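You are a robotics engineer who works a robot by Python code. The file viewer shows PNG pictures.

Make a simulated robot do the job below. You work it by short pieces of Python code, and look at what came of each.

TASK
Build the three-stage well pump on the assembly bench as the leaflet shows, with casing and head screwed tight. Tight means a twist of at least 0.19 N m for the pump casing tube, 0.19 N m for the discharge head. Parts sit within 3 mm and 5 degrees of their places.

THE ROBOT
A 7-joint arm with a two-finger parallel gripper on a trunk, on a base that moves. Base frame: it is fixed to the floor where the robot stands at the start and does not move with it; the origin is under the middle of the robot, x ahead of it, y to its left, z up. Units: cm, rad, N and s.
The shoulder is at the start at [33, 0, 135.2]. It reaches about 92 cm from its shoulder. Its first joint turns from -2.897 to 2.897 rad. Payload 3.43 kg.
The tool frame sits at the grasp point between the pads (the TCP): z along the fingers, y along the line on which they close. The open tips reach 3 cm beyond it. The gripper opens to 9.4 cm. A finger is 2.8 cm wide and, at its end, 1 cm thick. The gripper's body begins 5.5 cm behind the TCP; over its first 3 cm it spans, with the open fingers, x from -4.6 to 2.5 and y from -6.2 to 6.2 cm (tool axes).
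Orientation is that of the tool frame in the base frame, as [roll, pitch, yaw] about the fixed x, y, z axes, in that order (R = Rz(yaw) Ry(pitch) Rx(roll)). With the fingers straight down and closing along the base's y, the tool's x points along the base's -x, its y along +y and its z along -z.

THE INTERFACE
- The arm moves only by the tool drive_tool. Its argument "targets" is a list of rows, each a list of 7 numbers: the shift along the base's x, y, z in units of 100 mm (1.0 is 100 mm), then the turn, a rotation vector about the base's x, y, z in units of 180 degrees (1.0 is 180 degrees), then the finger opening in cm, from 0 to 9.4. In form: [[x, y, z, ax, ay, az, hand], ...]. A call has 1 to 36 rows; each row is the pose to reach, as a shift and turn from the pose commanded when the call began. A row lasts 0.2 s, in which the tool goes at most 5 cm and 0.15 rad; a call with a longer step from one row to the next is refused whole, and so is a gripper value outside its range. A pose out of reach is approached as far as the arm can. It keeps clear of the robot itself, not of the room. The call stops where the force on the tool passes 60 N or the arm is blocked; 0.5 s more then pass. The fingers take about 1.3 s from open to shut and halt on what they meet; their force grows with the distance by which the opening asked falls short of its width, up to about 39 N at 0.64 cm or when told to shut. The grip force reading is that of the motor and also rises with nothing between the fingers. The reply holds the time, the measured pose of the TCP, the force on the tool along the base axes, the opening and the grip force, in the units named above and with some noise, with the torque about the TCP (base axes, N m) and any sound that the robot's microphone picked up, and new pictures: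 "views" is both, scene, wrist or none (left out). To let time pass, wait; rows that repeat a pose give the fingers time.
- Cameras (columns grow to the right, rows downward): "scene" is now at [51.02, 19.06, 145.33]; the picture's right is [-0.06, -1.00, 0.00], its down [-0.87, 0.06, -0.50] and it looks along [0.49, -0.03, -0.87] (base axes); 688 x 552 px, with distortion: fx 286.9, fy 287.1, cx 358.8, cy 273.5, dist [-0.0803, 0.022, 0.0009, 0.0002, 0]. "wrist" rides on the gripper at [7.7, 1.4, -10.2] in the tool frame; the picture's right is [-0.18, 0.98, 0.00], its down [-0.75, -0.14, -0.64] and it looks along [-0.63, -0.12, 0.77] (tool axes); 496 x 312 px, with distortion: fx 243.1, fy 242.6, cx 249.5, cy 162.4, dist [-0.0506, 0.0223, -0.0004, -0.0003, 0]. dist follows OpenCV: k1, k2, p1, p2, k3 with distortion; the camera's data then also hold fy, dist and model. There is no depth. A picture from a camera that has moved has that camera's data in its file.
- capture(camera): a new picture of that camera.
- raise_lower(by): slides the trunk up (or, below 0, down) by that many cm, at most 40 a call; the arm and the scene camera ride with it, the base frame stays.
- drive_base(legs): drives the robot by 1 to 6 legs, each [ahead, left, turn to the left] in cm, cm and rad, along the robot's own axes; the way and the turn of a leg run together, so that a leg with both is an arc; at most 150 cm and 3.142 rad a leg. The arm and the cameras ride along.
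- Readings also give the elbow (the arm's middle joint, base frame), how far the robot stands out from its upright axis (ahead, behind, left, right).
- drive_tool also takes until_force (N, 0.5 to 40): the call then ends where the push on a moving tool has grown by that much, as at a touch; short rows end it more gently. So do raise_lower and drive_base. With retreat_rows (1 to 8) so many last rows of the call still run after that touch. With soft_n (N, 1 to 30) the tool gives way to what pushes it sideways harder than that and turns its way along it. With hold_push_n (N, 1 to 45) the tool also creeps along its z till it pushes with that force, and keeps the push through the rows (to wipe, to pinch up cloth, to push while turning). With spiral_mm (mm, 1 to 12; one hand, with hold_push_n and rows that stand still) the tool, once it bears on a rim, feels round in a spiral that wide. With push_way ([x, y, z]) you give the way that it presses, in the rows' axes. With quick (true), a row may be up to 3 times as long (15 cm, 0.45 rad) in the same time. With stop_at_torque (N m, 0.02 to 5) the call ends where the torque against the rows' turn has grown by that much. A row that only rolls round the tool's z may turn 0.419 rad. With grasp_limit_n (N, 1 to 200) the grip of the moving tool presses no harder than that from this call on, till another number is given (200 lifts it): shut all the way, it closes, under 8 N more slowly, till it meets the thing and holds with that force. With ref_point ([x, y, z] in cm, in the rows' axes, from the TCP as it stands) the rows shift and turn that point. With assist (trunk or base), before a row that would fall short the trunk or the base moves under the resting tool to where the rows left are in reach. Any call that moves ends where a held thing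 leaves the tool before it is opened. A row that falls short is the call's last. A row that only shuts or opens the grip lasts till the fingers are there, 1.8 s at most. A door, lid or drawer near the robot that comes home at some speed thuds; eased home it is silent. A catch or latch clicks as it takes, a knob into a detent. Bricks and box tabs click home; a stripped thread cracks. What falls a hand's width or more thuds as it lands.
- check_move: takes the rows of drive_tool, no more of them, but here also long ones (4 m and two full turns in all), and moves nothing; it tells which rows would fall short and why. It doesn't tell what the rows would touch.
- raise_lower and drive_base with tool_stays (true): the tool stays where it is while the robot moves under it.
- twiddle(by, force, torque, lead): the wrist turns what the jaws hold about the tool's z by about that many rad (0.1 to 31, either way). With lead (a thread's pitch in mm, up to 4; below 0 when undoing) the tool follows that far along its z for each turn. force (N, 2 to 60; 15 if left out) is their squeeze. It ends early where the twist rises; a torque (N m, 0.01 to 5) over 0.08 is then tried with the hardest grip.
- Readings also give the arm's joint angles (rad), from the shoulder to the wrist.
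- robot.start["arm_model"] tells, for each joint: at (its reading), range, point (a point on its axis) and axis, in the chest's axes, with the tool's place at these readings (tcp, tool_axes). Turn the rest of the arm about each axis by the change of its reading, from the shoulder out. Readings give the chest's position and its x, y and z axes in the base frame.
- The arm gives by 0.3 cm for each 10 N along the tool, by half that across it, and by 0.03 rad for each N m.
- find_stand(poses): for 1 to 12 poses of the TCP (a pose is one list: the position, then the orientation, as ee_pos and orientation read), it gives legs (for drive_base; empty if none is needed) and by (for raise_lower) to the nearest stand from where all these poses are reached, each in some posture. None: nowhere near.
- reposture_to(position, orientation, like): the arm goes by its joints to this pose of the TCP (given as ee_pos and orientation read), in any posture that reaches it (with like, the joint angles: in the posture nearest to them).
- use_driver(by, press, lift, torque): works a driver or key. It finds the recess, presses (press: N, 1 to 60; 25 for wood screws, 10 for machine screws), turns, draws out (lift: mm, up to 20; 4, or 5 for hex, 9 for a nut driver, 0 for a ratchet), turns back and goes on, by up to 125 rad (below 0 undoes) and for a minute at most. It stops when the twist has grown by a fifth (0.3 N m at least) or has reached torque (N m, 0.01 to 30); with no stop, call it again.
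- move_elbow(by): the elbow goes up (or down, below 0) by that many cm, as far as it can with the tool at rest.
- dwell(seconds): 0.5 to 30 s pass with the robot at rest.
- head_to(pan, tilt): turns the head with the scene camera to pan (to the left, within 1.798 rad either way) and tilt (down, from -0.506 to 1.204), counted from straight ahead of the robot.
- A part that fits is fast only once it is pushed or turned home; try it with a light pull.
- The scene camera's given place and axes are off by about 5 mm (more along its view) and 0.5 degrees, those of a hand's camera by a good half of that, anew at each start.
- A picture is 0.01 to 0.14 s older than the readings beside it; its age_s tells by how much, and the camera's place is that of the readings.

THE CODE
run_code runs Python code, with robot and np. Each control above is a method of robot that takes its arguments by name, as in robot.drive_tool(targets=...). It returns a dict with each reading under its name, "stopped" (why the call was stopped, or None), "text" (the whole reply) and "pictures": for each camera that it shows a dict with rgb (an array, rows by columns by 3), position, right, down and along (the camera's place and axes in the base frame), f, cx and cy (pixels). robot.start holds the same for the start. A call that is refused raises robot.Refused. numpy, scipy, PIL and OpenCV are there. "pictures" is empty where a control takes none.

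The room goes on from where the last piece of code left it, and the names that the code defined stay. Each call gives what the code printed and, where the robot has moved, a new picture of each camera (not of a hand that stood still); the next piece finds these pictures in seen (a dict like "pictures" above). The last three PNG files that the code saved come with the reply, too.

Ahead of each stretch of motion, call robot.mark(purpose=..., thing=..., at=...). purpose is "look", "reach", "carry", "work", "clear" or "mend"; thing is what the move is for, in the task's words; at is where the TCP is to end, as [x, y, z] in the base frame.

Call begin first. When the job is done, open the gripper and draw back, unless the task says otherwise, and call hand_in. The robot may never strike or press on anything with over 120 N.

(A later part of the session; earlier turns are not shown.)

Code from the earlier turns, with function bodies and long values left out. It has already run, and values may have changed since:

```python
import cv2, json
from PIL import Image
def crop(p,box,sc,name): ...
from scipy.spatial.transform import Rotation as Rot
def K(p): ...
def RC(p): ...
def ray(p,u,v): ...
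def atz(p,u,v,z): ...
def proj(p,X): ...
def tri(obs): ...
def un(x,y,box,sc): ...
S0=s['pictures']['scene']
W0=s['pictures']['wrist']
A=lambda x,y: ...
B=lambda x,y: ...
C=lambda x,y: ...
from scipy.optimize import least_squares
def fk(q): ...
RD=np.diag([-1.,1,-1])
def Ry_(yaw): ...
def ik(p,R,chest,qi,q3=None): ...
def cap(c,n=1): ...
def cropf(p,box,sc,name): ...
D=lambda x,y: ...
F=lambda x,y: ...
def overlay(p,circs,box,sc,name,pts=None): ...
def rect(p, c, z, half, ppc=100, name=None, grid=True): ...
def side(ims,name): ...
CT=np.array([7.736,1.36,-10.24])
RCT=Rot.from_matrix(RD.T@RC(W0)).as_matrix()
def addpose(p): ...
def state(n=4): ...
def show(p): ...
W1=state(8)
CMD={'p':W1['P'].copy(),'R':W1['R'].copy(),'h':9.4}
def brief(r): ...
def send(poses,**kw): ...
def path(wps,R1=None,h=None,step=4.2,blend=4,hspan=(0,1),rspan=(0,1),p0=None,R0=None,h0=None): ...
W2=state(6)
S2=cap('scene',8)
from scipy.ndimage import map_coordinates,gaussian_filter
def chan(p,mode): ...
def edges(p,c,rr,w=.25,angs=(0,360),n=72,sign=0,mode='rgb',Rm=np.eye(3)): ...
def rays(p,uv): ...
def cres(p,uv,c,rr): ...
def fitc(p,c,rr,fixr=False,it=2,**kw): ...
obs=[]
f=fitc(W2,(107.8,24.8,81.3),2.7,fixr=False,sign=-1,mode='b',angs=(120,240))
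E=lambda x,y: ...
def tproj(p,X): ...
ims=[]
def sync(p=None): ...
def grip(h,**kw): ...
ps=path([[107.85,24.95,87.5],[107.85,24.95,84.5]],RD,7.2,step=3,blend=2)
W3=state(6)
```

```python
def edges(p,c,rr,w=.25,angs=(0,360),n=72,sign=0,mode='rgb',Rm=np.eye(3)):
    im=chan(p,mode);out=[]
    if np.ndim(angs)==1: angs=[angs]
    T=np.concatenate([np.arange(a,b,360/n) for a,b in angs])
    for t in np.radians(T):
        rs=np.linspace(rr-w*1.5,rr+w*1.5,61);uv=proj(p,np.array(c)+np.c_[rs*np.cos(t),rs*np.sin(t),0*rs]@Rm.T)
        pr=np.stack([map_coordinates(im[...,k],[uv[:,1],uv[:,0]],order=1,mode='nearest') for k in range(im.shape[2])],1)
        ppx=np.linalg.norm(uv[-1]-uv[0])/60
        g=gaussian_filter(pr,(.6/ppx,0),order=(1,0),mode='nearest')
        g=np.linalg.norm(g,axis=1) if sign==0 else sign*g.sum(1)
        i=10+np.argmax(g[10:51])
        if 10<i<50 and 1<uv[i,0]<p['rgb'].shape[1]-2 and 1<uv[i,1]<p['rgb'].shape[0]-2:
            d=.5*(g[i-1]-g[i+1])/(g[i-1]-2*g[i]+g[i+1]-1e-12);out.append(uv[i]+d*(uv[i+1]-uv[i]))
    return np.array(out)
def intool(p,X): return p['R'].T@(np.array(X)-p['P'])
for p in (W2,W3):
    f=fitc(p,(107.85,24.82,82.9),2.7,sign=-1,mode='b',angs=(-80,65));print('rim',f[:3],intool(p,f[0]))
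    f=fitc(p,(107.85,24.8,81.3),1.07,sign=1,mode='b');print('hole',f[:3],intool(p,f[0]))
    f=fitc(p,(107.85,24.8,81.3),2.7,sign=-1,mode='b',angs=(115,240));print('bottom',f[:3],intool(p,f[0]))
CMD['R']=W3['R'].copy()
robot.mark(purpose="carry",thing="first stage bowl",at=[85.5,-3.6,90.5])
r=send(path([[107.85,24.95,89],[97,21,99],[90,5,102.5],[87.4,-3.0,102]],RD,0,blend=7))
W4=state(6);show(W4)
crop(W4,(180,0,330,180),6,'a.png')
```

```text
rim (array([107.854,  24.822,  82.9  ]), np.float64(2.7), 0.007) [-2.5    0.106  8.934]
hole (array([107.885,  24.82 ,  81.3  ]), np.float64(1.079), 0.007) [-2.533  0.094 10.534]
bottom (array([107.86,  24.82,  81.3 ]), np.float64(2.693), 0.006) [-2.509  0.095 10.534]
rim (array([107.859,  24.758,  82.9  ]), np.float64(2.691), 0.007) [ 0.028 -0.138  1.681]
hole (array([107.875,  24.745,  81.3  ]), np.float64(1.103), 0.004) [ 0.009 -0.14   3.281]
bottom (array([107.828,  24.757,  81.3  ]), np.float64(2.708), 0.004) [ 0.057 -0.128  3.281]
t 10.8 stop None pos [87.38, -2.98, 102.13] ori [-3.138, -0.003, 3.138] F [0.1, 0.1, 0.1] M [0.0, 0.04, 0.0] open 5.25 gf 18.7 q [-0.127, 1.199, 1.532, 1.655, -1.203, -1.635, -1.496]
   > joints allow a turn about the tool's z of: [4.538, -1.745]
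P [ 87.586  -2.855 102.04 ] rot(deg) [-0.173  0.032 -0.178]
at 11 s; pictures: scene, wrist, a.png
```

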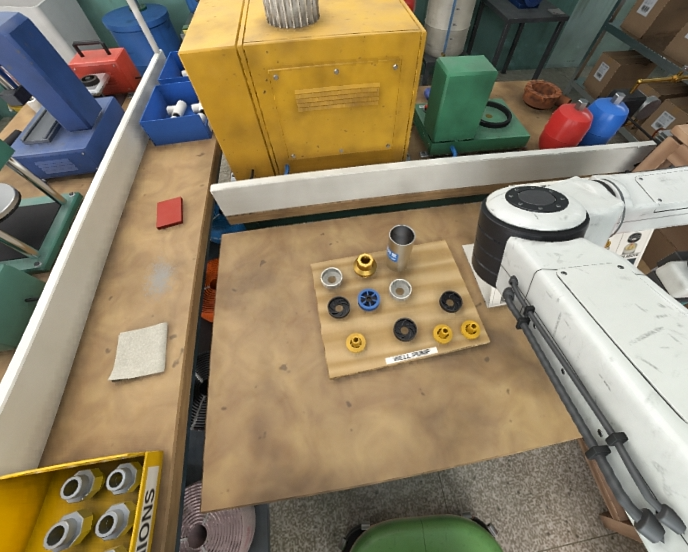

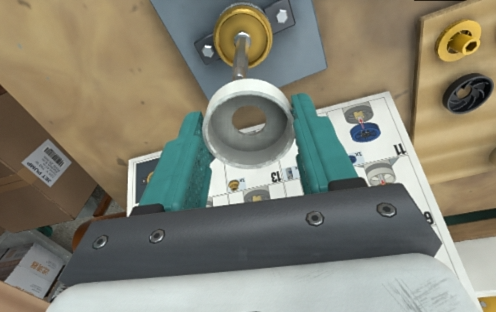

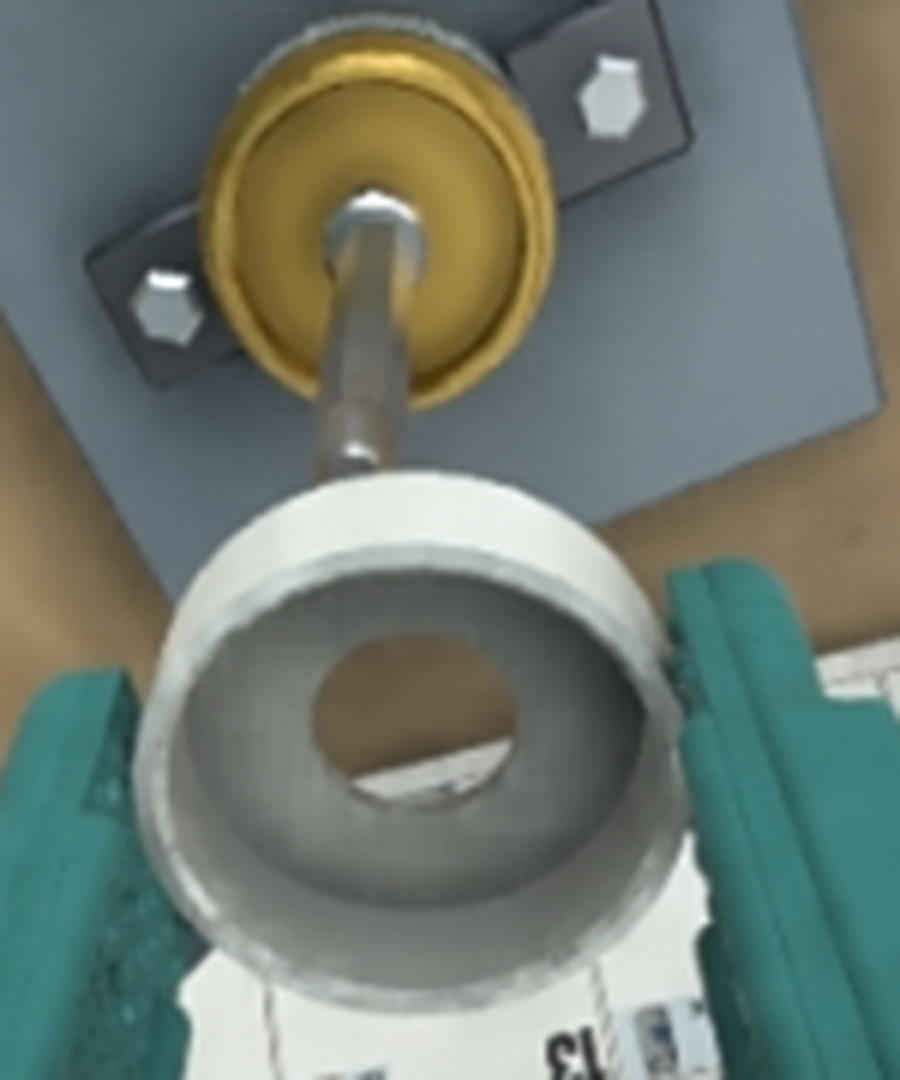

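```python
def pmatch(pa,pb,X,half=1.2,search=1.0,ppc=25,nrm=None):
    # match a patch about X (plane z) of view a in view b -> pixel in b
    a=rect(pa,X[:2],X[2],half,ppc,grid=False).astype('f4');b=rect(pb,X[:2],X[2],half+search,ppc,grid=False).astype('f4')
    m=cv2.matchTemplate(cv2.GaussianBlur(b,(0,0),2),cv2.GaussianBlur(a,(0,0),2),cv2.TM_CCOEFF_NORMED);_,v,_,l=cv2.minMaxLoc(m)
    Y=np.array(X,float)+[-(l[1]/ppc-search),-(l[0]/ppc-search),0];return proj(pb,Y)[0],v
G=lambda x,y:un(x,y,(180,0),6)
ims=[rect(p,(85.55,-3.65),83.0,6,55) for p in (W1,W4)];side(ims,'a.png')
ims=[rect(p,(85.55,-3.65),86,3.3,100) for p in (W1,W4)];side(ims,'b.png')
print(tri([(W1,*D(802,152)),(W4,*G(612,105))]),tri([(W0,*C(595,298)),(W4,*G(612,105))]),tri([(S2,*E(418,488)),(W4,*G(612,105))]))
print(tri([(W1,*F(752,778)),(W4,*G(881,405))]),tri([(W0,*C(660,388)),(W4,*G(881,405))]))
sift=cv2.SIFT_create(contrastThreshold=.01)
def feats(p):
    g=cv2.resize(cv2.cvtColor(p['rgb'],cv2.COLOR_RGB2GRAY),None,fx=2,fy=2,interpolation=cv2.INTER_CUBIC)
    k,d=sift.detectAndCompute(g,None);return (np.array([x.pt for x in k])-.25+.5)/2-.5,d
def matches(pa,pb,tol=.5):
    for p in (pa,pb):
        if 'ft' not in p: p['ft']=feats(p)
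    (ka,da),(kb,db)=pa['ft'],pb['ft'];out=[]
    for m,n in cv2.BFMatcher().knnMatch(da,db,k=2):
        if m.distance<.75*n.distance and np.linalg.norm(ka[m.queryIdx]-kb[m.trainIdx])>4:
            X,e=tri([(pa,*ka[m.queryIdx]),(pb,*kb[m.trainIdx])])
            if e[0]<tol and 79<X[2]<106 and np.linalg.norm(X-pa['position'])>15: out.append(np.r_[ka[m.queryIdx],kb[m.trainIdx],X])
    return np.array(out)
V=[W0,W1,W2,W3,W4];MM={}
for i in range(5):
    for j in range(i+1,5):
        m=matches(V[i],V[j]);
        if len(m)>3: MM[i,j]=m;print(i,j,len(m))
def epi(pa,pb,m,dr=np.zeros(3),dt=np.zeros(3)):
    dR=Rot.from_rotvec(dr).as_matrix()
    da=rays(pa,m[:,:2])@(pa['R']@dR@pa['R'].T).T;db=rays(pb,m[:,2:4])@(pb['R']@dR@pb['R'].T).T
    n=np.cross(da,db);n/=np.linalg.norm(n,axis=1)[:,None]
    return (n@(pb['position']+pb['R']@dt-pa['position']-pa['R']@dt))/np.linalg.norm(m[:,4:]-(pa['position']+pb['position'])/2,axis=1)*243
for k,m in MM.items(): e=epi(V[k[0]],V[k[1]],m);print(k,np.median(e),np.median(abs(e)))
o=least_squares(lambda v:np.concatenate([epi(V[i],V[j],m,v) for (i,j),m in MM.items()]+[v/.01*.3]),np.zeros(3),loss='cauchy',f_scale=.3);print(np.degrees(o.x))
for k,m in MM.items(): e=epi(V[k[0]],V[k[1]],m,o.x);print(k,np.median(e),np.median(abs(e)))
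```

```text
(array([84.555,  0.895, 84.288]), [0.07, 0.07]) (array([84.743,  1.079, 83.005]), [0.13, 0.13]) (array([84.615,  0.944, 83.406]), [0.15, 0.15])
(array([91.28 ,  5.78 , 82.525]), [0.04, 0.04]) (array([91.456,  6.064, 81.714]), [0.12, 0.12])
0 1 15
0 4 33
1 2 9
1 4 71
2 3 11
2 4 5
(0, 1) -1.0502522610288607 1.0502522610288607
(0, 4) -0.5241740160947901 0.5643905879755631
(1, 2) 0.21774961791499378 1.165775092251347
(1, 4) -0.41390337661257626 0.5298870139105974
(2, 3) 3.484277506040089 3.484277506040089
(2, 4) -0.04475019474449158 0.4068117161013602
[-0.46  -0.294  0.151]
(0, 1) 0.04748332605620357 0.22881478183796047
(0, 4) -0.1308867220612941 0.3599581998981189
(1, 2) -0.1084157796727 2.0926459701764433
(1, 4) 0.007400223957020522 0.32819563970938964
(2, 3) 4.381534324405108 4.381534324405108
(2, 4) 1.801679826356775 2.39250953683037
at 11 s; pictures: a.png, b.png
```

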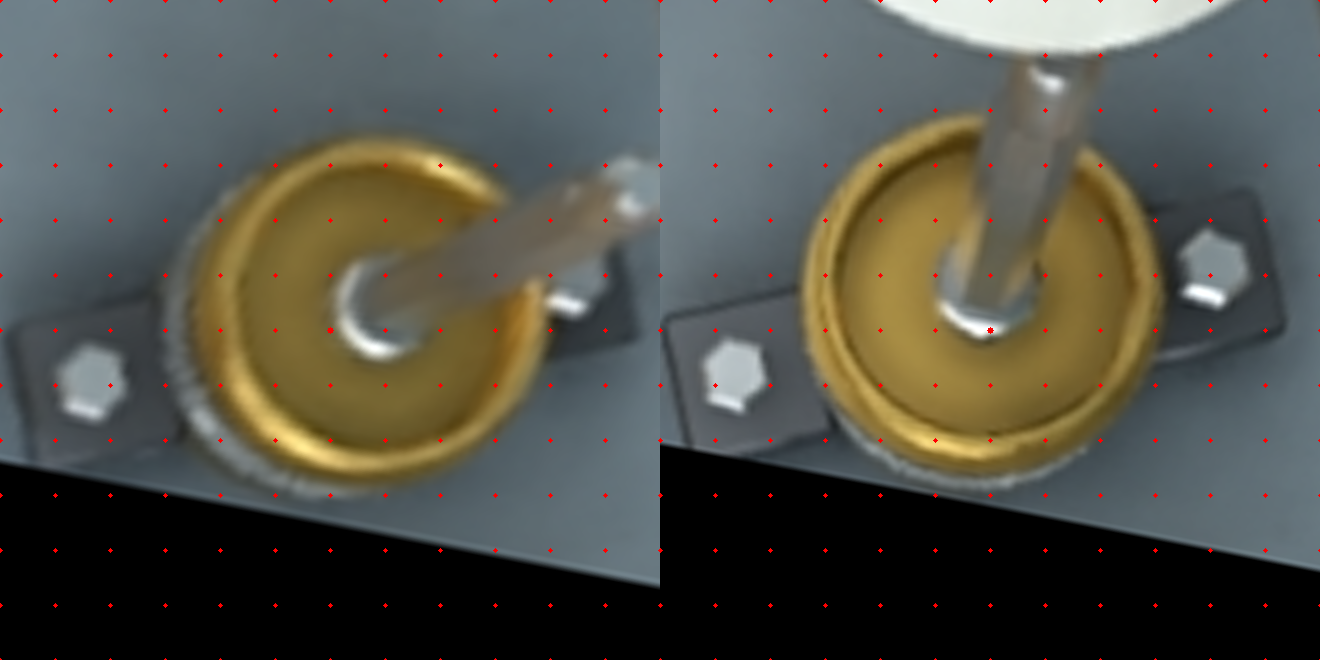

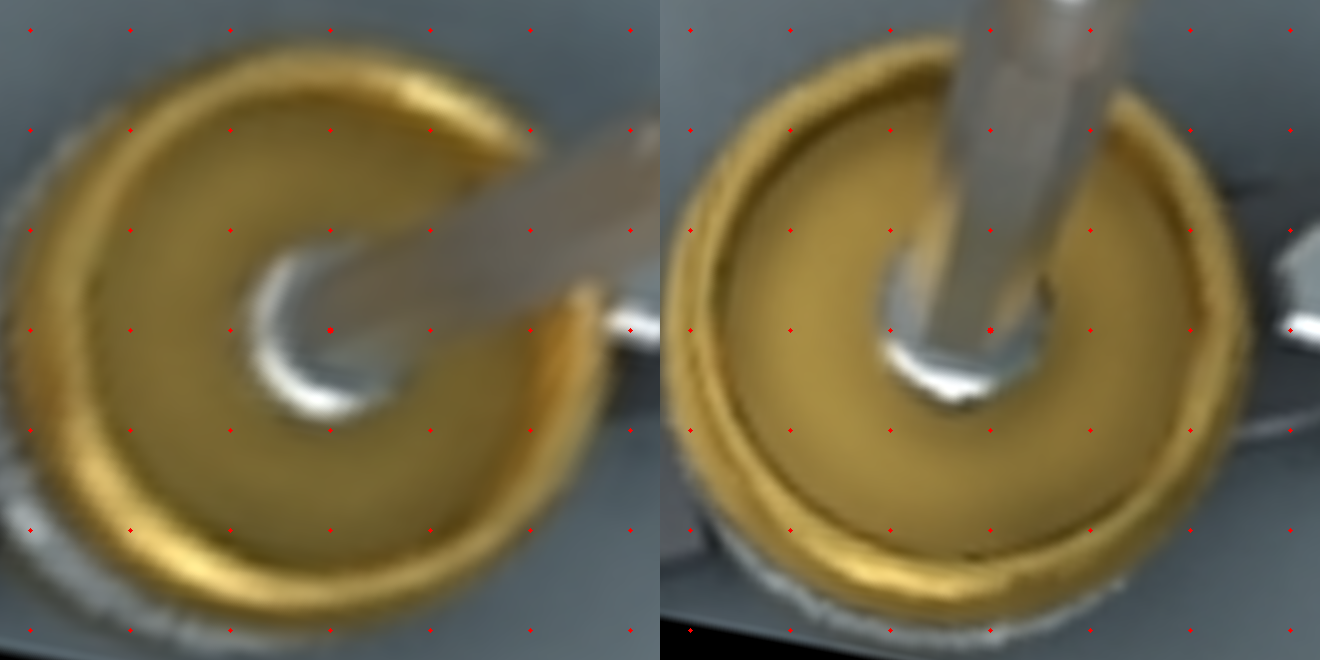

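```python
DR=o.x.copy();DT=np.zeros(3)
def cal(p):
    Rc=p['R']@Rot.from_rotvec(DR).as_matrix()@RCT
    p['right'],p['down'],p['along']=Rc.T;p['position']=p['P']+p['R']@(CT+DT);return p
for p in V: cal(p)
def state(n=4): return cal(addpose(cap('wrist',n)))
print(tri([(W1,*D(802,152)),(W4,*G(612,105))]),tri([(W0,*C(595,298)),(W4,*G(612,105))]),tri([(S2,*E(418,488)),(W4,*G(612,105))]))
print(tri([(W1,*F(752,778)),(W4,*G(881,405))]),tri([(W0,*C(660,388)),(W4,*G(881,405))]))
ob=[]
for p,c,an in((W1,(85.5,-3.6,86),(-40,270)),(W4,(85.65,-3.4,86),(15,320))):
    f=fitc(p,c,2.4,sign=1,mode='y',angs=an,it=3);print('seat',f[:3]);ob.append((p,*proj(p,f[0])[0]))
print(tri(ob),tri(ob+[(S2,*E(662,400))]))
for z in (95,96,97):print(atz(W1,*D(222,562),z),atz(W4,*G(357,478),z))
ob=[]
for p,c in((W2,(107.89,24.82,82.9)),(W0,(107.5,24.6,83)),(S0,(107.5,24.6,83))):
    f=fitc(p,c,2.7,w=.35,sign=-1,mode='b',angs=(-100,100),it=4);print(f[:3]);ob.append((p,*proj(p,f[0])[0]))
print(tri(ob[:2]))
for p in (W3,W4):
    c=p['P']+[0,0,-1.68]
    f=fitc(p,c,2.7,sign=-1,mode='b',angs=(-80,65)) ;print('rim',f[:3],intool(p,f[0]))
    f=fitc(p,c+[0,0,-1.6],2.7,sign=-1,mode='b',angs=(115,240));print('bottom',f[:3],intool(p,f[0]))
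crop(W4,(420,15,496,130),8,'a.png')
```

```text
(array([84.781,  1.145, 83.905]), [0.07, 0.07]) (array([84.835,  1.232, 83.561]), [0.1, 0.1]) (array([84.646,  1.137, 83.671]), [0.24, 0.24])
(array([91.563,  6.07 , 82.327]), [0.03, 0.03]) (array([91.403,  6.083, 82.505]), [0.08, 0.08])
seat (array([85.62 , -3.192, 86.   ]), np.float64(2.332), 0.025)
seat (array([85.784, -3.094, 86.   ]), np.float64(2.443), 0.021)
(array([85.595, -3.038, 86.578]), [0.06, 0.06]) (array([85.474, -3.047, 86.563]), [0.07, 0.18, 0.24])
[85.925 -3.907 95.   ] [86.292 -3.345 95.   ]
[85.729 -3.482 96.   ] [85.92  -3.234 96.   ]
[85.532 -3.057 97.   ] [85.547 -3.124 97.   ]
(array([107.982,  24.951,  82.9  ]), np.float64(2.705), 0.005)
(array([108.817,  24.728,  83.   ]), np.float64(2.05), 0.037)
(array([107.518,  24.613,  83.   ]), np.float64(2.818), 0.014)
(array([108.363,  24.77 ,  82.945]), [0.4, 0.4])
rim (array([107.941,  24.838,  82.9  ]), np.float64(2.7), 0.006) [-0.054 -0.057  1.68 ]
bottom (array([107.903,  24.838,  81.3  ]), np.float64(2.712), 0.004) [-0.018 -0.047  3.28 ]
rim (array([ 87.312,  -2.558, 100.36 ]), np.float64(2.964), 0.043) [0.274 0.301 1.679]
bottom (array([87.595, -2.915, 98.76 ]), np.float64(2.712), 0.004) [-0.011 -0.05   3.28 ]
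at 11 s; pictures: a.png
```

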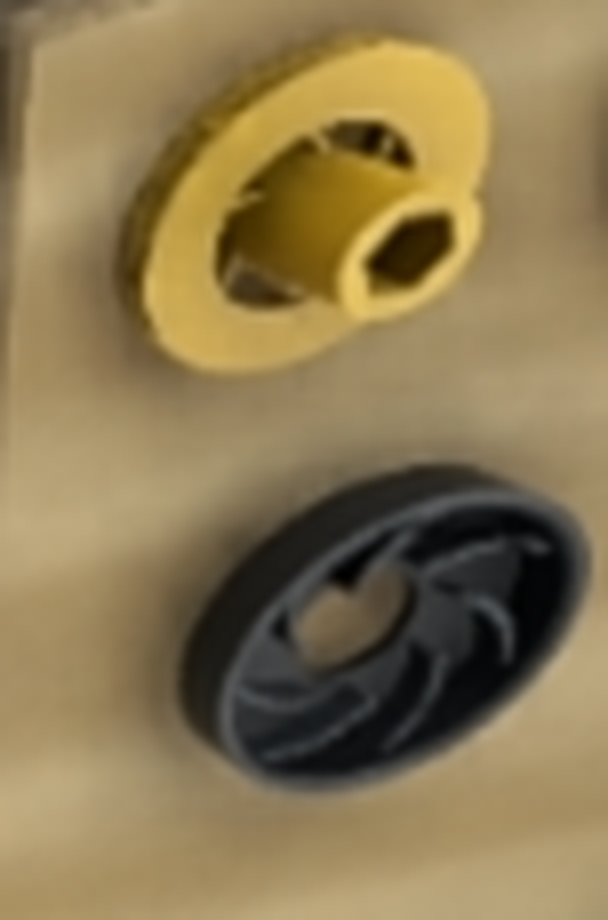

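```python
def off(p):  # commanded minus measured
    return CMD['p']-p['P']
sync(W4)
r=send(path([[85.6,-3.02,101.5],[85.6,-3.02,95.5]],RD,0,step=2,blend=1),until_force=5)
W5=state(8);show(W5)
crop(W5,(195,60,305,200),8,'a.png')
```

```text
t 14.2 stop None pos [85.51, -2.96, 95.56] ori [3.14, -0.001, -3.138] F [0.5, 0.8, -0.6] M [-0.01, -0.01, 0.0] open 5.25 gf 19.3 q [-0.124, 1.105, 1.618, 1.621, -1.103, -1.553, -1.506]
   > joints allow a turn about the tool's z of: [4.538, -1.92]
P [85.555 -3.083 95.556] rot(deg) [0.124 0.085 0.181]
at 14 s; pictures: scene, wrist, a.png
```

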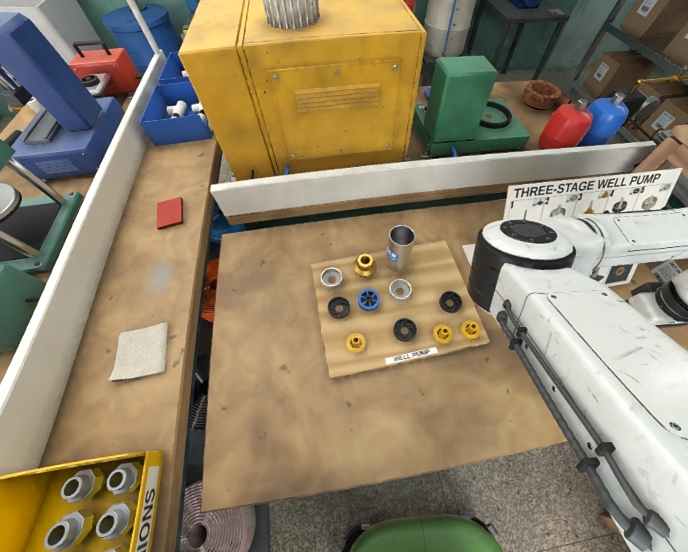

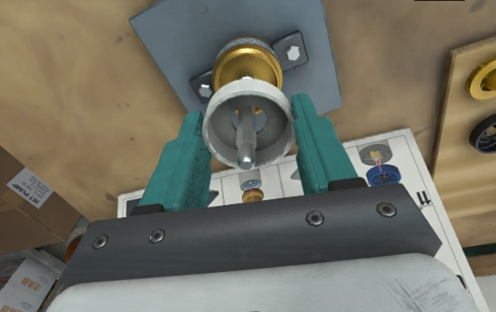

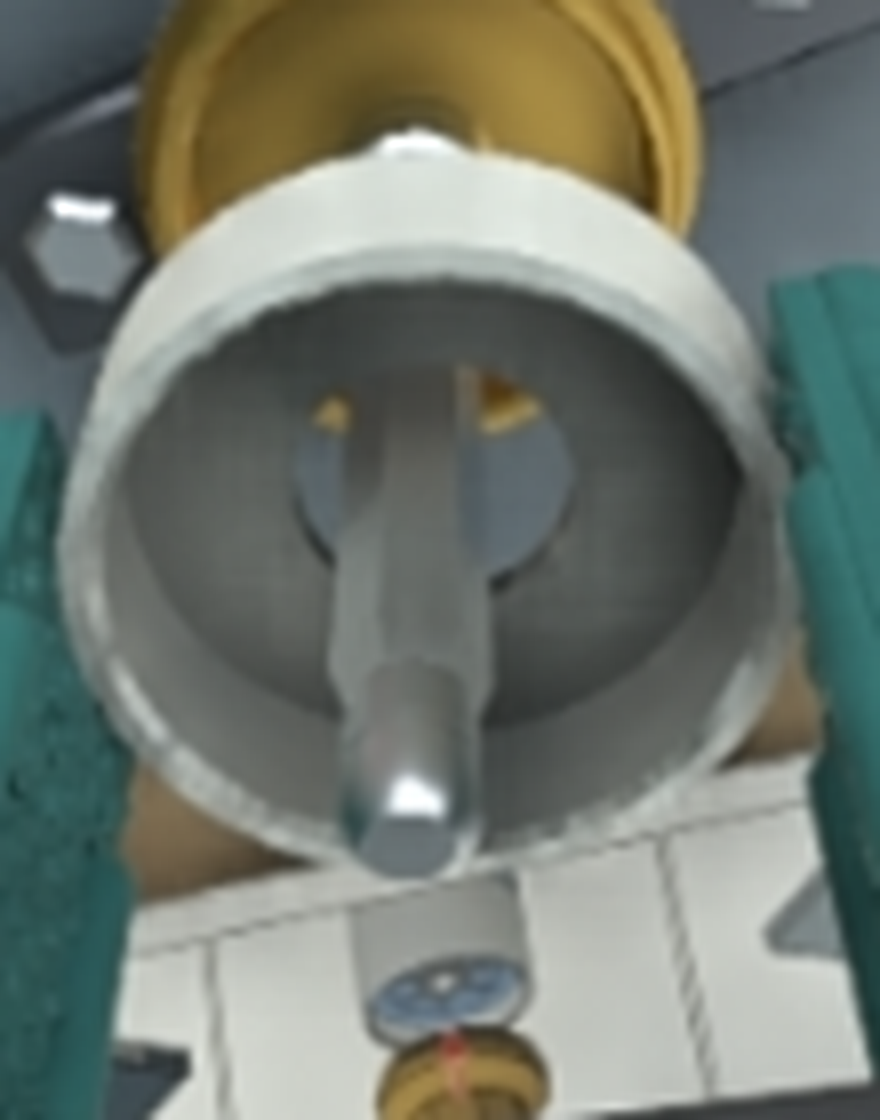

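```python
H=lambda x,y:un(x,y,(195,60),8)
print('tip',tri([(W5,*H(408,845)),(W1,*D(222,562))]),tri([(W5,*H(408,845)),(W4,*G(357,478))]),tri([(W5,*H(408,845)),(W1,*D(222,562)),(W4,*G(357,478)),(S2,*E(1020,245))]))
print('bolt2',tri([(W5,*H(84,255)),(W4,*G(167,312))]))
f=fitc(W5,(85.6,-3.1,86.5),2.37,w=.15,sign=1,mode='y',angs=(90,250),it=3,fixr=False);print('seat',f[:3])
f=fitc(W4,(85.6,-3.1,86.5),2.37,w=.15,sign=1,mode='y',angs=(90,250),it=3,fixr=False);print('seat',f[:3])
def vplane(p,c,z0,z1,half=1.2,ppc=200,zppc=100):
    d=np.array(c)-p['position'][:2];d/=np.linalg.norm(d);l=np.array([-d[1],d[0]])
    s_=half-(np.arange(int(2*half*ppc))+.5)/ppc;zs=z1-(np.arange(int((z1-z0)*zppc))+.5)/zppc
    Sg,Z=np.meshgrid(s_,zs);X=np.c_[c[0]+Sg.ravel()*l[0],c[1]+Sg.ravel()*l[1],Z.ravel()]
    uv=proj(p,X).astype('f4');return cv2.remap(p['rgb'],uv[:,0].reshape(Z.shape),uv[:,1].reshape(Z.shape),cv2.INTER_CUBIC),s_,zs,np.degrees(np.arctan2(d[1],d[0]))
im,s_,zs,az=vplane(W5,(85.6,-3.15),91,98);print('az',az)
Image.fromarray(np.clip((im.astype(float)-60)*2.2,0,255).astype('u1')).save('a.png')
from scipy.signal import find_peaks
for za,zb in((91.5,92.2),(92.2,92.8),(93.4,94),(94,94.5),(95.6,96.2)):
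    pr=im[(zs>za)&(zs<zb)].astype(float).mean(0);g=np.linalg.norm(gaussian_filter(pr,(4,0),order=(1,0)),axis=1)
    pk,_=find_peaks(g,height=.4);print(za,[(round(s_[i],3),round(g[i],1)) for i in pk if abs(s_[i])<.8])
im2,s_,zs,az=vplane(W4,(85.6,-3.15),85,98,zppc=60);print(az);Image.fromarray(im2).save('b.png')
for za,zb in((86.5,89),(89,92)):
    pr=im2[(zs>za)&(zs<zb)].astype(float).mean(0);g=np.linalg.norm(gaussian_filter(pr,(4,0),order=(1,0)),axis=1)
    pk,_=find_peaks(g,height=.4);print(za,[(round(s_[i],3),round(g[i],1)) for i in pk if abs(s_[i])<.8])
```

```text
tip (array([85.643, -3.302, 96.514]), [0.04, 0.04]) (array([85.757, -3.27 , 96.416]), [0.08, 0.08]) (array([85.587, -3.243, 96.405]), [0.16, 0.08, 0.18, 0.37])
bolt2 (array([86.801, -7.541, 83.211]), [0.07, 0.07])
seat (array([85.449, -3.15 , 86.5  ]), np.float64(2.32), 0.028)
seat (array([85.564, -3.088, 86.5  ]), np.float64(2.32), 0.014)
az -10.071066958849887
91.5 [(np.float64(0.438), np.float64(0.8)), (np.float64(0.217), np.float64(0.6)), (np.float64(-0.377), np.float64(1.6)), (np.float64(-0.713), np.float64(1.8))]
92.2 [(np.float64(0.438), np.float64(0.8)), (np.float64(0.207), np.float64(1.0)), (np.float64(-0.438), np.float64(0.6)), (np.float64(-0.698), np.float64(0.7))]
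93.4 [(np.float64(0.778), np.float64(0.5)), (np.float64(0.592), np.float64(0.9)), (np.float64(0.422), np.float64(3.3)), (np.float64(-0.387), np.float64(1.8)), (np.float64(-0.708), np.float64(3.8))]
94 [(np.float64(0.542), np.float64(0.4)), (np.float64(0.418), np.float64(3.6)), (np.float64(0.257), np.float64(0.7)), (np.float64(-0.068), np.float64(0.4)), (np.float64(-0.373), np.float64(1.7)), (np.float64(-0.528), np.float64(0.5)), (np.float64(-0.723), np.float64(3.6))]
95.6 [(np.float64(0.762), np.float64(0.5)), (np.float64(0.548), np.float64(0.5)), (np.float64(0.308), np.float64(2.4)), (np.float64(0.217), np.float64(1.4)), (np.float64(0.057), np.float64(4.2)), (np.float64(-0.048), np.float64(3.0)), (np.float64(-0.272), np.float64(4.5)), (np.float64(-0.473), np.float64(1.6))]
-16.589289250768193
86.5 [(np.float64(0.702), np.float64(1.4)), (np.float64(0.327), np.float64(2.7)), (np.float64(-0.268), np.float64(1.0)), (np.float64(-0.528), np.float64(1.7)), (np.float64(-0.758), np.float64(1.0))]
89 [(np.float64(0.612), np.float64(0.5)), (np.float64(0.507), np.float64(0.5)), (np.float64(0.318), np.float64(1.7)), (np.float64(-0.288), np.float64(0.7)), (np.float64(-0.568), np.float64(1.4))]
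at 14 s; pictures: a.png, b.png
```

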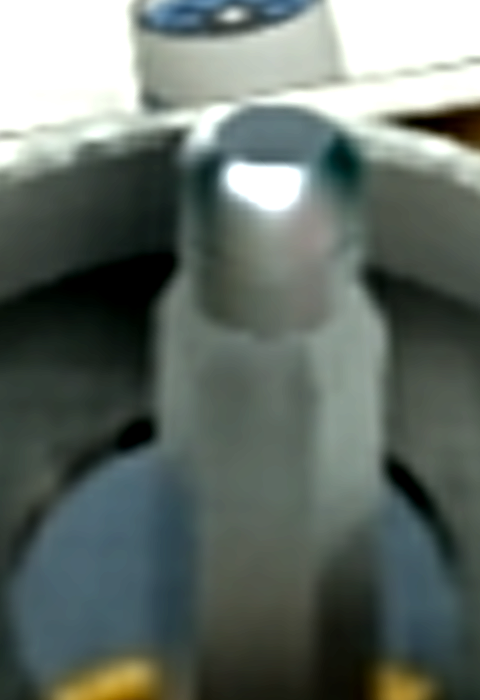

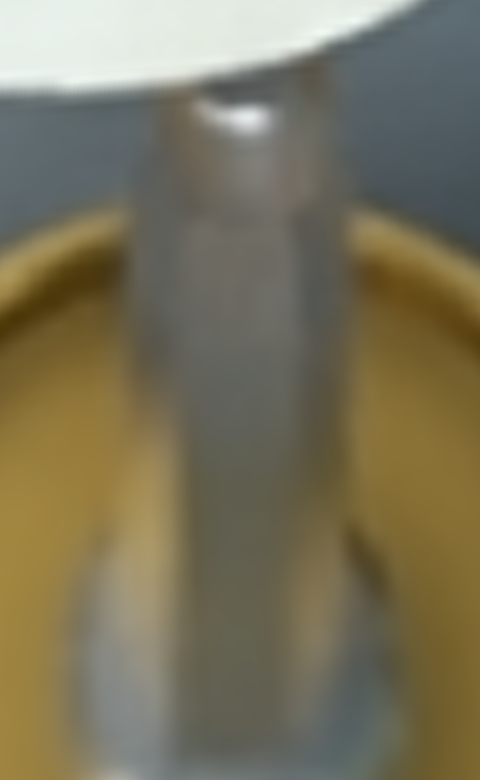

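```python
DR=np.zeros(3);V=[W0,W1,W2,W3,W4,W5]
for p in V: cal(p)
MM={}
for i in range(1,6):
    for j in range(i+1,6):
        m=matches(V[i],V[j],.25)
        if len(m)>3: MM[i,j]=m;e=epi(V[i],V[j],m);print(i,j,len(m),np.median(e),np.median(abs(e)))
o=least_squares(lambda v:np.concatenate([epi(V[i],V[j],m,v) for (i,j),m in MM.items()]+[v/.006*.3]),np.zeros(3),loss='cauchy',f_scale=.3);print(np.degrees(o.x),np.degrees(np.sqrt(np.diag(np.linalg.inv(o.jac.T@o.jac)))*.3))
for k,m in MM.items(): e=epi(V[k[0]],V[k[1]],m,o.x);print(k,np.median(e),np.median(abs(e)))
for DR in (np.zeros(3),o.x):
    for p in V: cal(p)
    print(np.degrees(DR))
    print('tip',tri([(W5,*H(408,845)),(W1,*D(222,562))]),tri([(W5,*H(408,845)),(W4,*G(357,478))]))
    for p in (W1,W4,W5):
        f=fitc(p,(85.5,-3.35,86.3),2.35,w=.2,sign=1,mode='y',angs=(80,260),it=3);print('seat',f[:3])
side([rect(p,(85.55,-3.3),86.3,3.3,75) for p in (W1,W4,W5)],'a.png')
side([rect(p,(85.55,-3.3),83.2,6,45) for p in (W1,W4,W5)],'b.png')
```

```text
1 2 8 0.24464684456534494 0.9657605022241148
1 4 70 -0.4189805892696501 0.5101513074380709
1 5 26 -0.976624101177327 0.9924683106941812
2 3 8 1.566775908321031 2.875078242514415
2 4 4 -0.013591260791388204 0.22401459879388969
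2 5 4 -0.6114768525282247 0.6114768525282247
4 5 80 -0.22443668420659535 0.3857017657349241
[-0.49  -0.03  -0.166] [0.053 0.05  0.06 ]
(1, 2) -0.6199807252893139 0.6199807252893139
(1, 4) 0.0292338635861715 0.324791387067618
(1, 5) -0.06503888119479145 0.27554402350017987
(2, 3) 1.3193726044833571 2.452392171694511
(2, 4) -0.02682165481671754 0.21011777847661506
(2, 5) -0.6742298724551785 0.6742298724551785
(4, 5) 0.06743842315309564 0.29518913666796776
[0. 0. 0.]
tip (array([85.48 , -3.389, 96.693]), [0.04, 0.04]) (array([85.669, -3.347, 96.439]), [0.05, 0.05])
seat (array([85.316, -3.368, 86.3  ]), np.float64(2.223), 0.011)
seat (array([85.489, -3.29 , 86.3  ]), np.float64(2.346), 0.017)
seat (array([85.485, -3.314, 86.3  ]), np.float64(2.391), 0.024)
[-0.49  -0.03  -0.166]
tip (array([85.575, -3.246, 96.517]), [0.04, 0.04]) (array([85.679, -3.219, 96.43 ]), [0.08, 0.08])
seat (array([85.349, -2.995, 86.3  ]), np.float64(2.211), 0.012)
seat (array([85.505, -3.051, 86.3  ]), np.float64(2.343), 0.017)
seat (array([85.493, -3.125, 86.3  ]), np.float64(2.387), 0.024)
at 14 s; pictures: a.png, b.png
```

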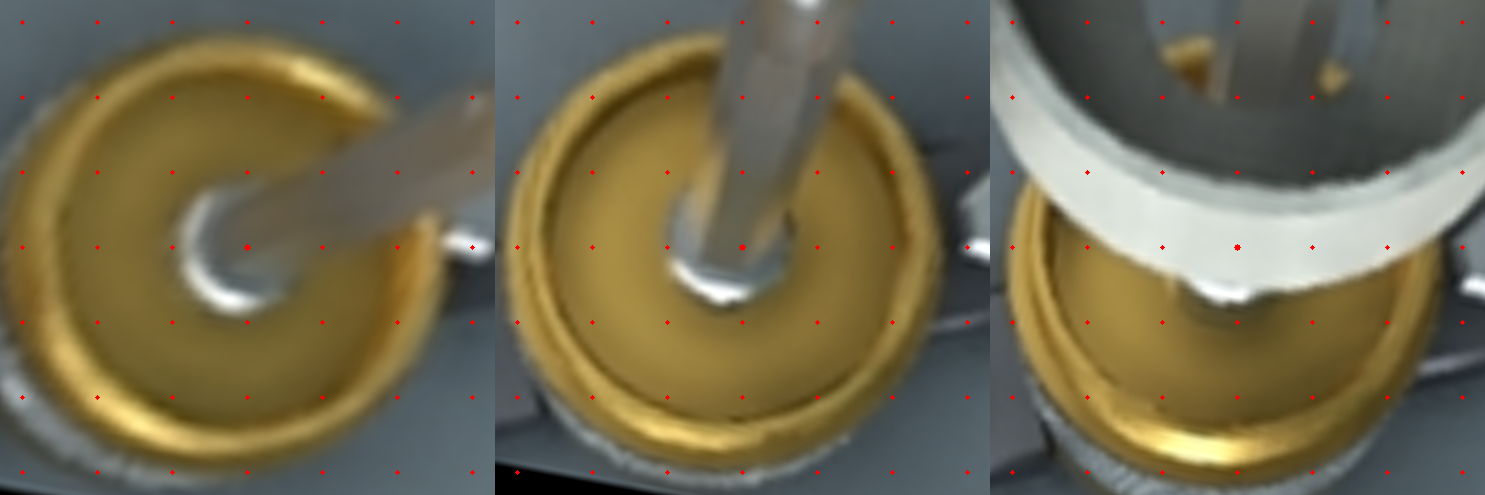

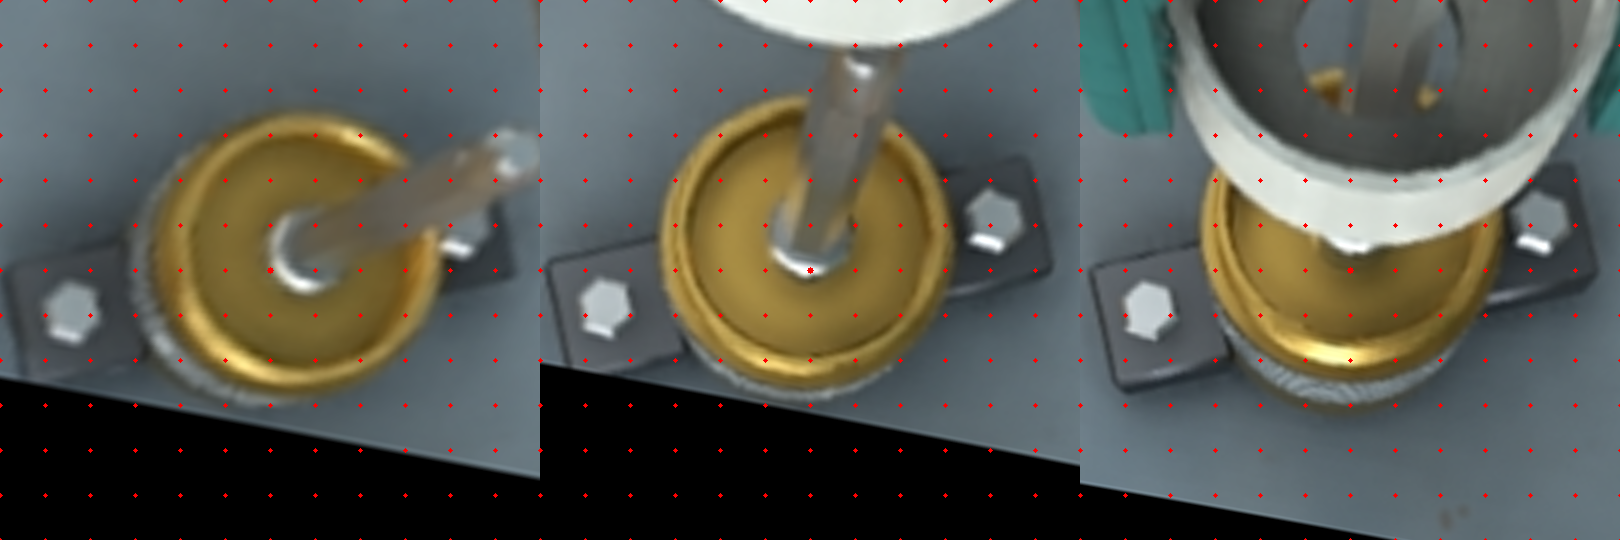

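```python
DR=np.radians([-.2,-.05,-.05])
for p in V: cal(p)
AX=np.array([85.55,-3.26])
sync(W5)
r=send(path([[*AX,91.25]],RD,0,step=.5),until_force=4)
W6=state(6);show(W6)
crop(W6,(185,45,315,200),7,'a.png')
f=fitc(W6,W6['P']+[0,0,-3.28],2.7,sign=-1,mode='b',angs=(115,240));print('bottom',f[:3],intool(W6,f[0]))
side([rect(p,(85.55,-3.3),86.3,3.3,75) for p in (W4,W5,W6)],'b.png')
```

```text
t 16.7 stop None pos [85.45, -3.33, 91.17] ori [3.14, -0.001, -3.138] F [-0.1, -0.6, -0.1] M [0.02, 0.05, -0.02] open 5.25 gf 19.3 q [-0.113, 1.054, 1.663, 1.548, -1.056, -1.482, -1.477]
   > joints allow a turn about the tool's z of: [4.538, -2.094]
P [85.508 -3.231 91.315] rot(deg) [0.157 0.008 0.158]
bottom (array([85.449, -3.303, 88.035]), np.float64(2.708), 0.003) [ 0.059 -0.081  3.28 ]
at 17 s; pictures: scene, wrist, a.png, b.png
```

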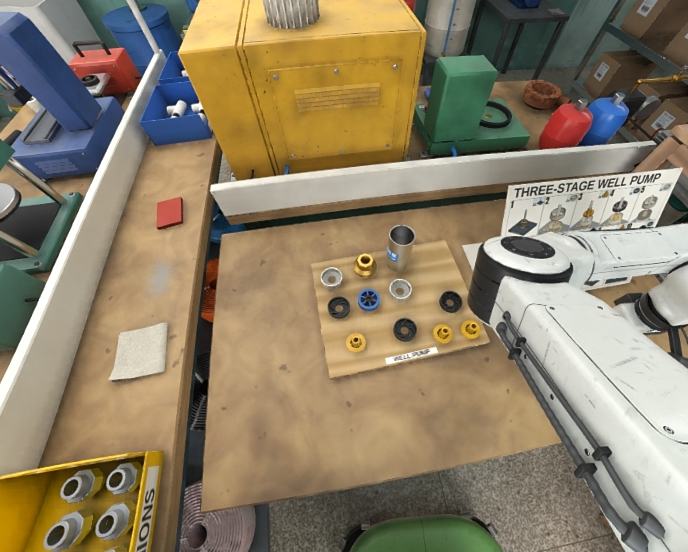

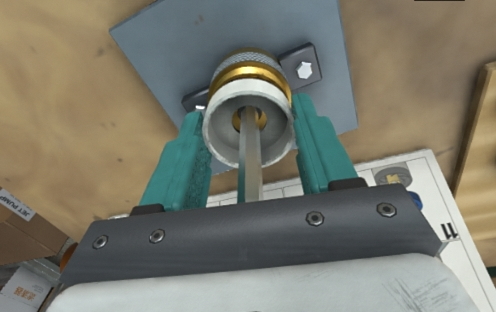

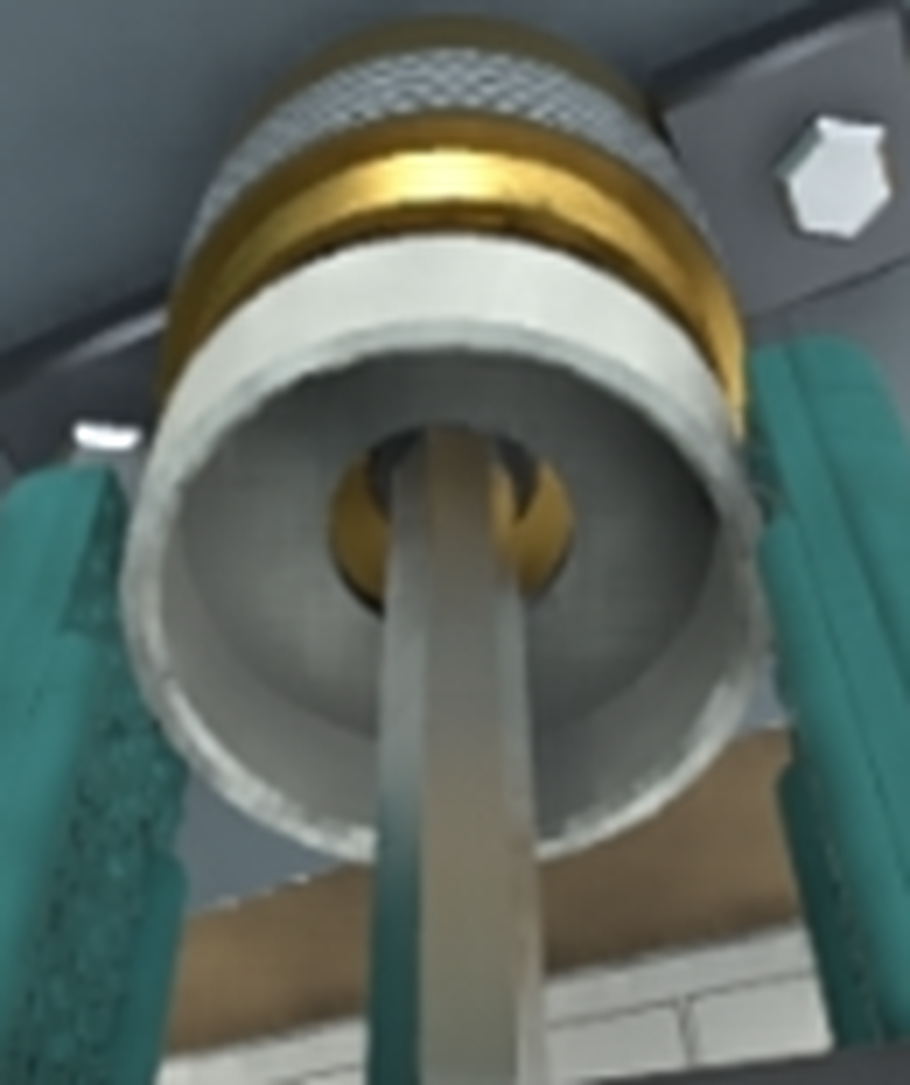

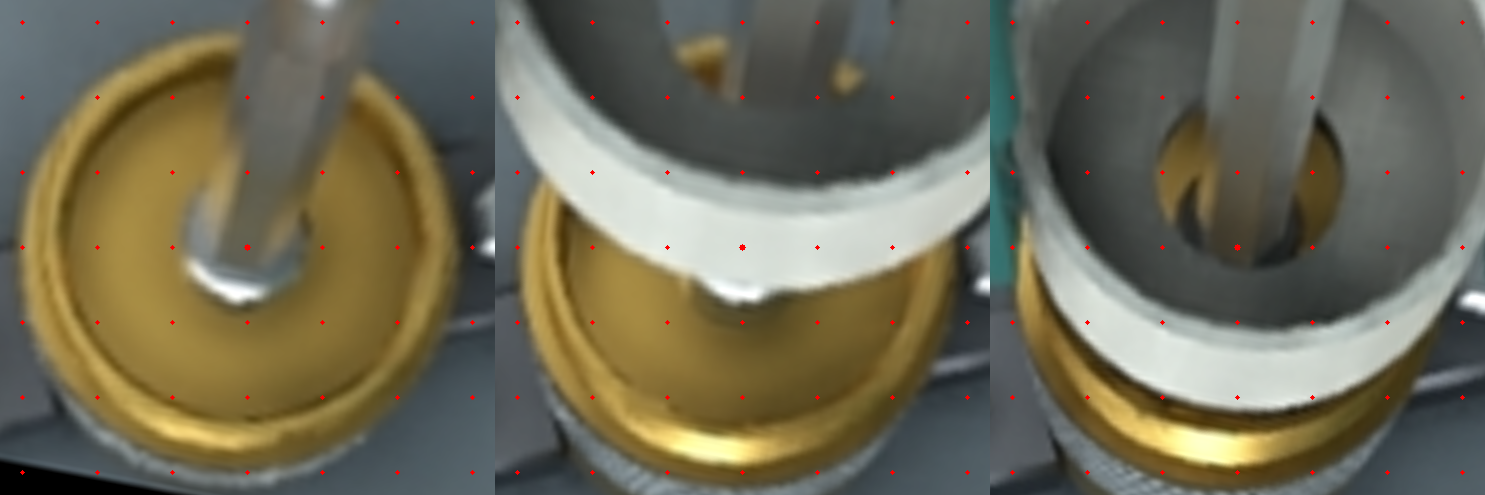

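```python
side([rect(p,(84.65,1.0),83.3,1.3,130) for p in (W1,W4,W5,W6)],'a.png')
side([rect(p,(86.65,-7.65),83.3,1.3,130) for p in (W1,W4,W5,W6)],'b.png')
def mfit(items,c,rr,it=3,fixr=False,fixz=False):
    v=np.r_[c,rr].astype(float);v0=v.copy()
    for k in range(it):
        U=[edges(p,v[:3],v[3],**kw) for p,kw in items]
        o=least_squares(lambda v:np.concatenate([cres(p,u,v[:3],v[3]) for (p,_),u in zip(items,U)]+[[30*(v[3]-v0[3])*fixr]*20,[30*(v[2]-v0[2])*fixz]*20]),v,loss='soft_l1',f_scale=.02);v=o.x
    return v,round(float(np.mean(abs(o.fun[:-40]))),3),[len(u) for u in U]
kw=dict(w=.15,sign=-1,mode='y',angs=(125,215),n=180)
print('mesh top',mfit([(W4,kw),(W5,kw),(W6,kw),(W1,dict(kw,angs=(70,170)))],(85.55,-3.28,84.8),2.95))
print('mesh top',mfit([(W4,kw),(W5,kw),(W6,kw)],(85.55,-3.28,84.8),2.95))
im,s_,zs,az=vplane(W6,(85.55,-3.3),88,95);print('az',az)
for za,zb in((89,90),(90,91),(92,93),(93,94)):
    pr=im[(zs>za)&(zs<zb)].astype(float).mean(0);g=np.linalg.norm(gaussian_filter(pr,(4,0),order=(1,0)),axis=1)
    pk,_=find_peaks(g,height=.6);print(za,np.array([s_[i] for i in pk if abs(s_[i])<.8]))
im,s_,zs,az=vplane(W1,(85.55,-3.3),86,97,zppc=60);print('az',az);Image.fromarray(im).save('c.png')
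for za,zb in((88,90),(90,91),(93,94),(94,95)):
    pr=im[(zs>za)&(zs<zb)].astype(float).mean(0);g=np.linalg.norm(gaussian_filter(pr,(4,0),order=(1,0)),axis=1)
    pk,_=find_peaks(g,height=.4);print(za,np.array([s_[i] for i in pk if abs(s_[i])<.9]))
```

```text
mesh top (array([85.499, -3.303, 85.051,  2.813]), 0.034, [45, 45, 45, 50])
mesh top (array([85.812, -3.312, 84.901,  3.076]), 0.017, [45, 45, 45])
az -10.058386632583
89 [ 0.602  0.387 -0.213 -0.443 -0.568 -0.723 -0.772]
90 [ 0.597  0.387 -0.228 -0.573]
92 [ 0.602 -0.233 -0.562 -0.748]
93 [ 0.577  0.448 -0.228 -0.558]
az -65.563270412422
88 [0.502]
90 [ 0.522 -0.593]
93 [ 0.492 -0.218 -0.598]
94 [ 0.502  0.367  0.172 -0.188 -0.593]
at 17 s; pictures: a.png, b.png, c.png
```

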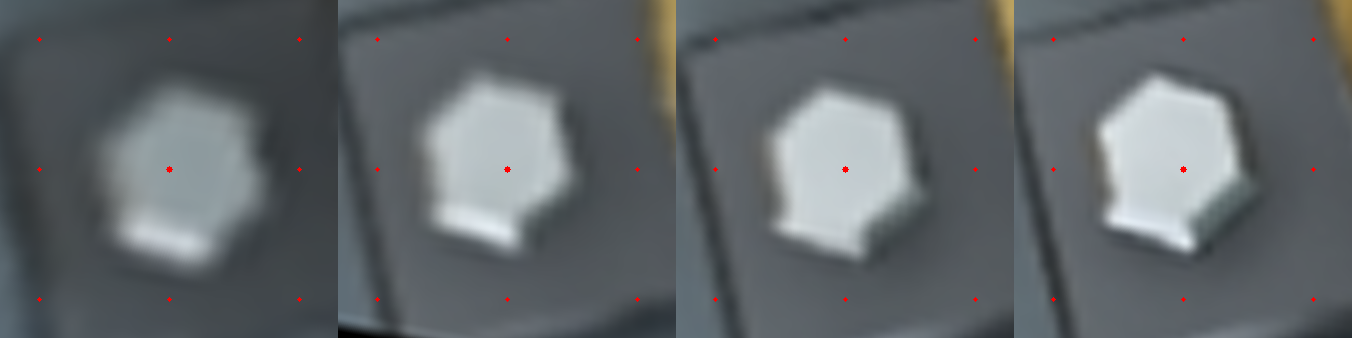

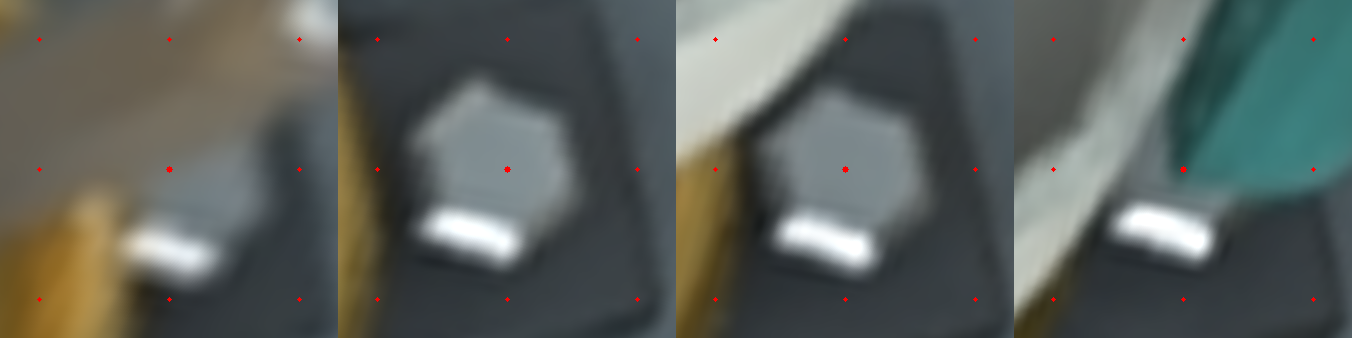

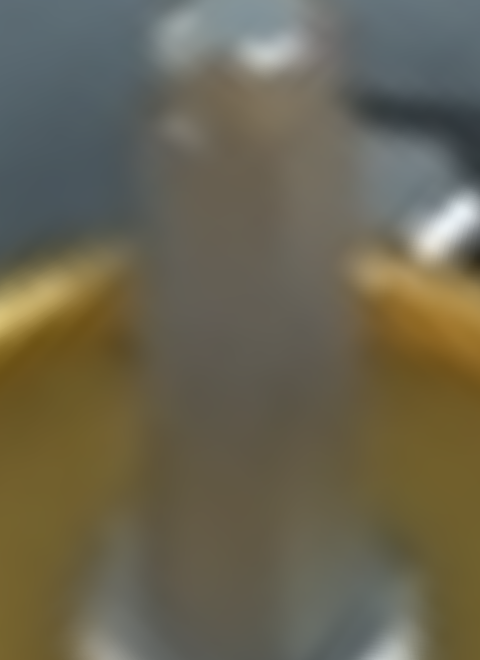

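```python
p=CMD['p']+[.07,0,-.1]
r=send([(p,RD,0),(p,RD,5.7)])
W7=state(6);show(W7)
crop(W7,(185,35,315,190),7,'a.png')
for z in (87.9,88.2):
  f=fitc(W7,(85.55,-3.3,z),2.7,angs=[(-70,-25),(5,60)]);print('rim',f[:3])
f=fitc(W7,(85.55,-3.3,86.4),2.708,sign=-1,mode='b',angs=(115,240),fixr=True);print('bottom',f[:3])
```

```text
t 17.6 stop None pos [85.56, -3.36, 91.16] ori [3.139, 0.003, 3.14] F [-0.1, -0.5, -0.3] M [0.0, 0.02, 0.0] open 5.67 gf 0.1 q [-0.112, 1.054, 1.663, 1.545, -1.051, -1.48, -1.478]
   > joints allow a turn about the tool's z of: [4.538, -2.094]
P [85.612 -3.333 91.051] rot(deg) [ 0.151 -0.182  0.148]
rim (array([85.715, -3.324, 87.9  ]), np.float64(2.712), 0.007)
rim (array([85.538, -3.294, 88.2  ]), np.float64(2.651), 0.007)
bottom (array([85.625, -3.31 , 86.428]), 2.708, 0.007)
at 18 s; pictures: scene, wrist, a.png
```

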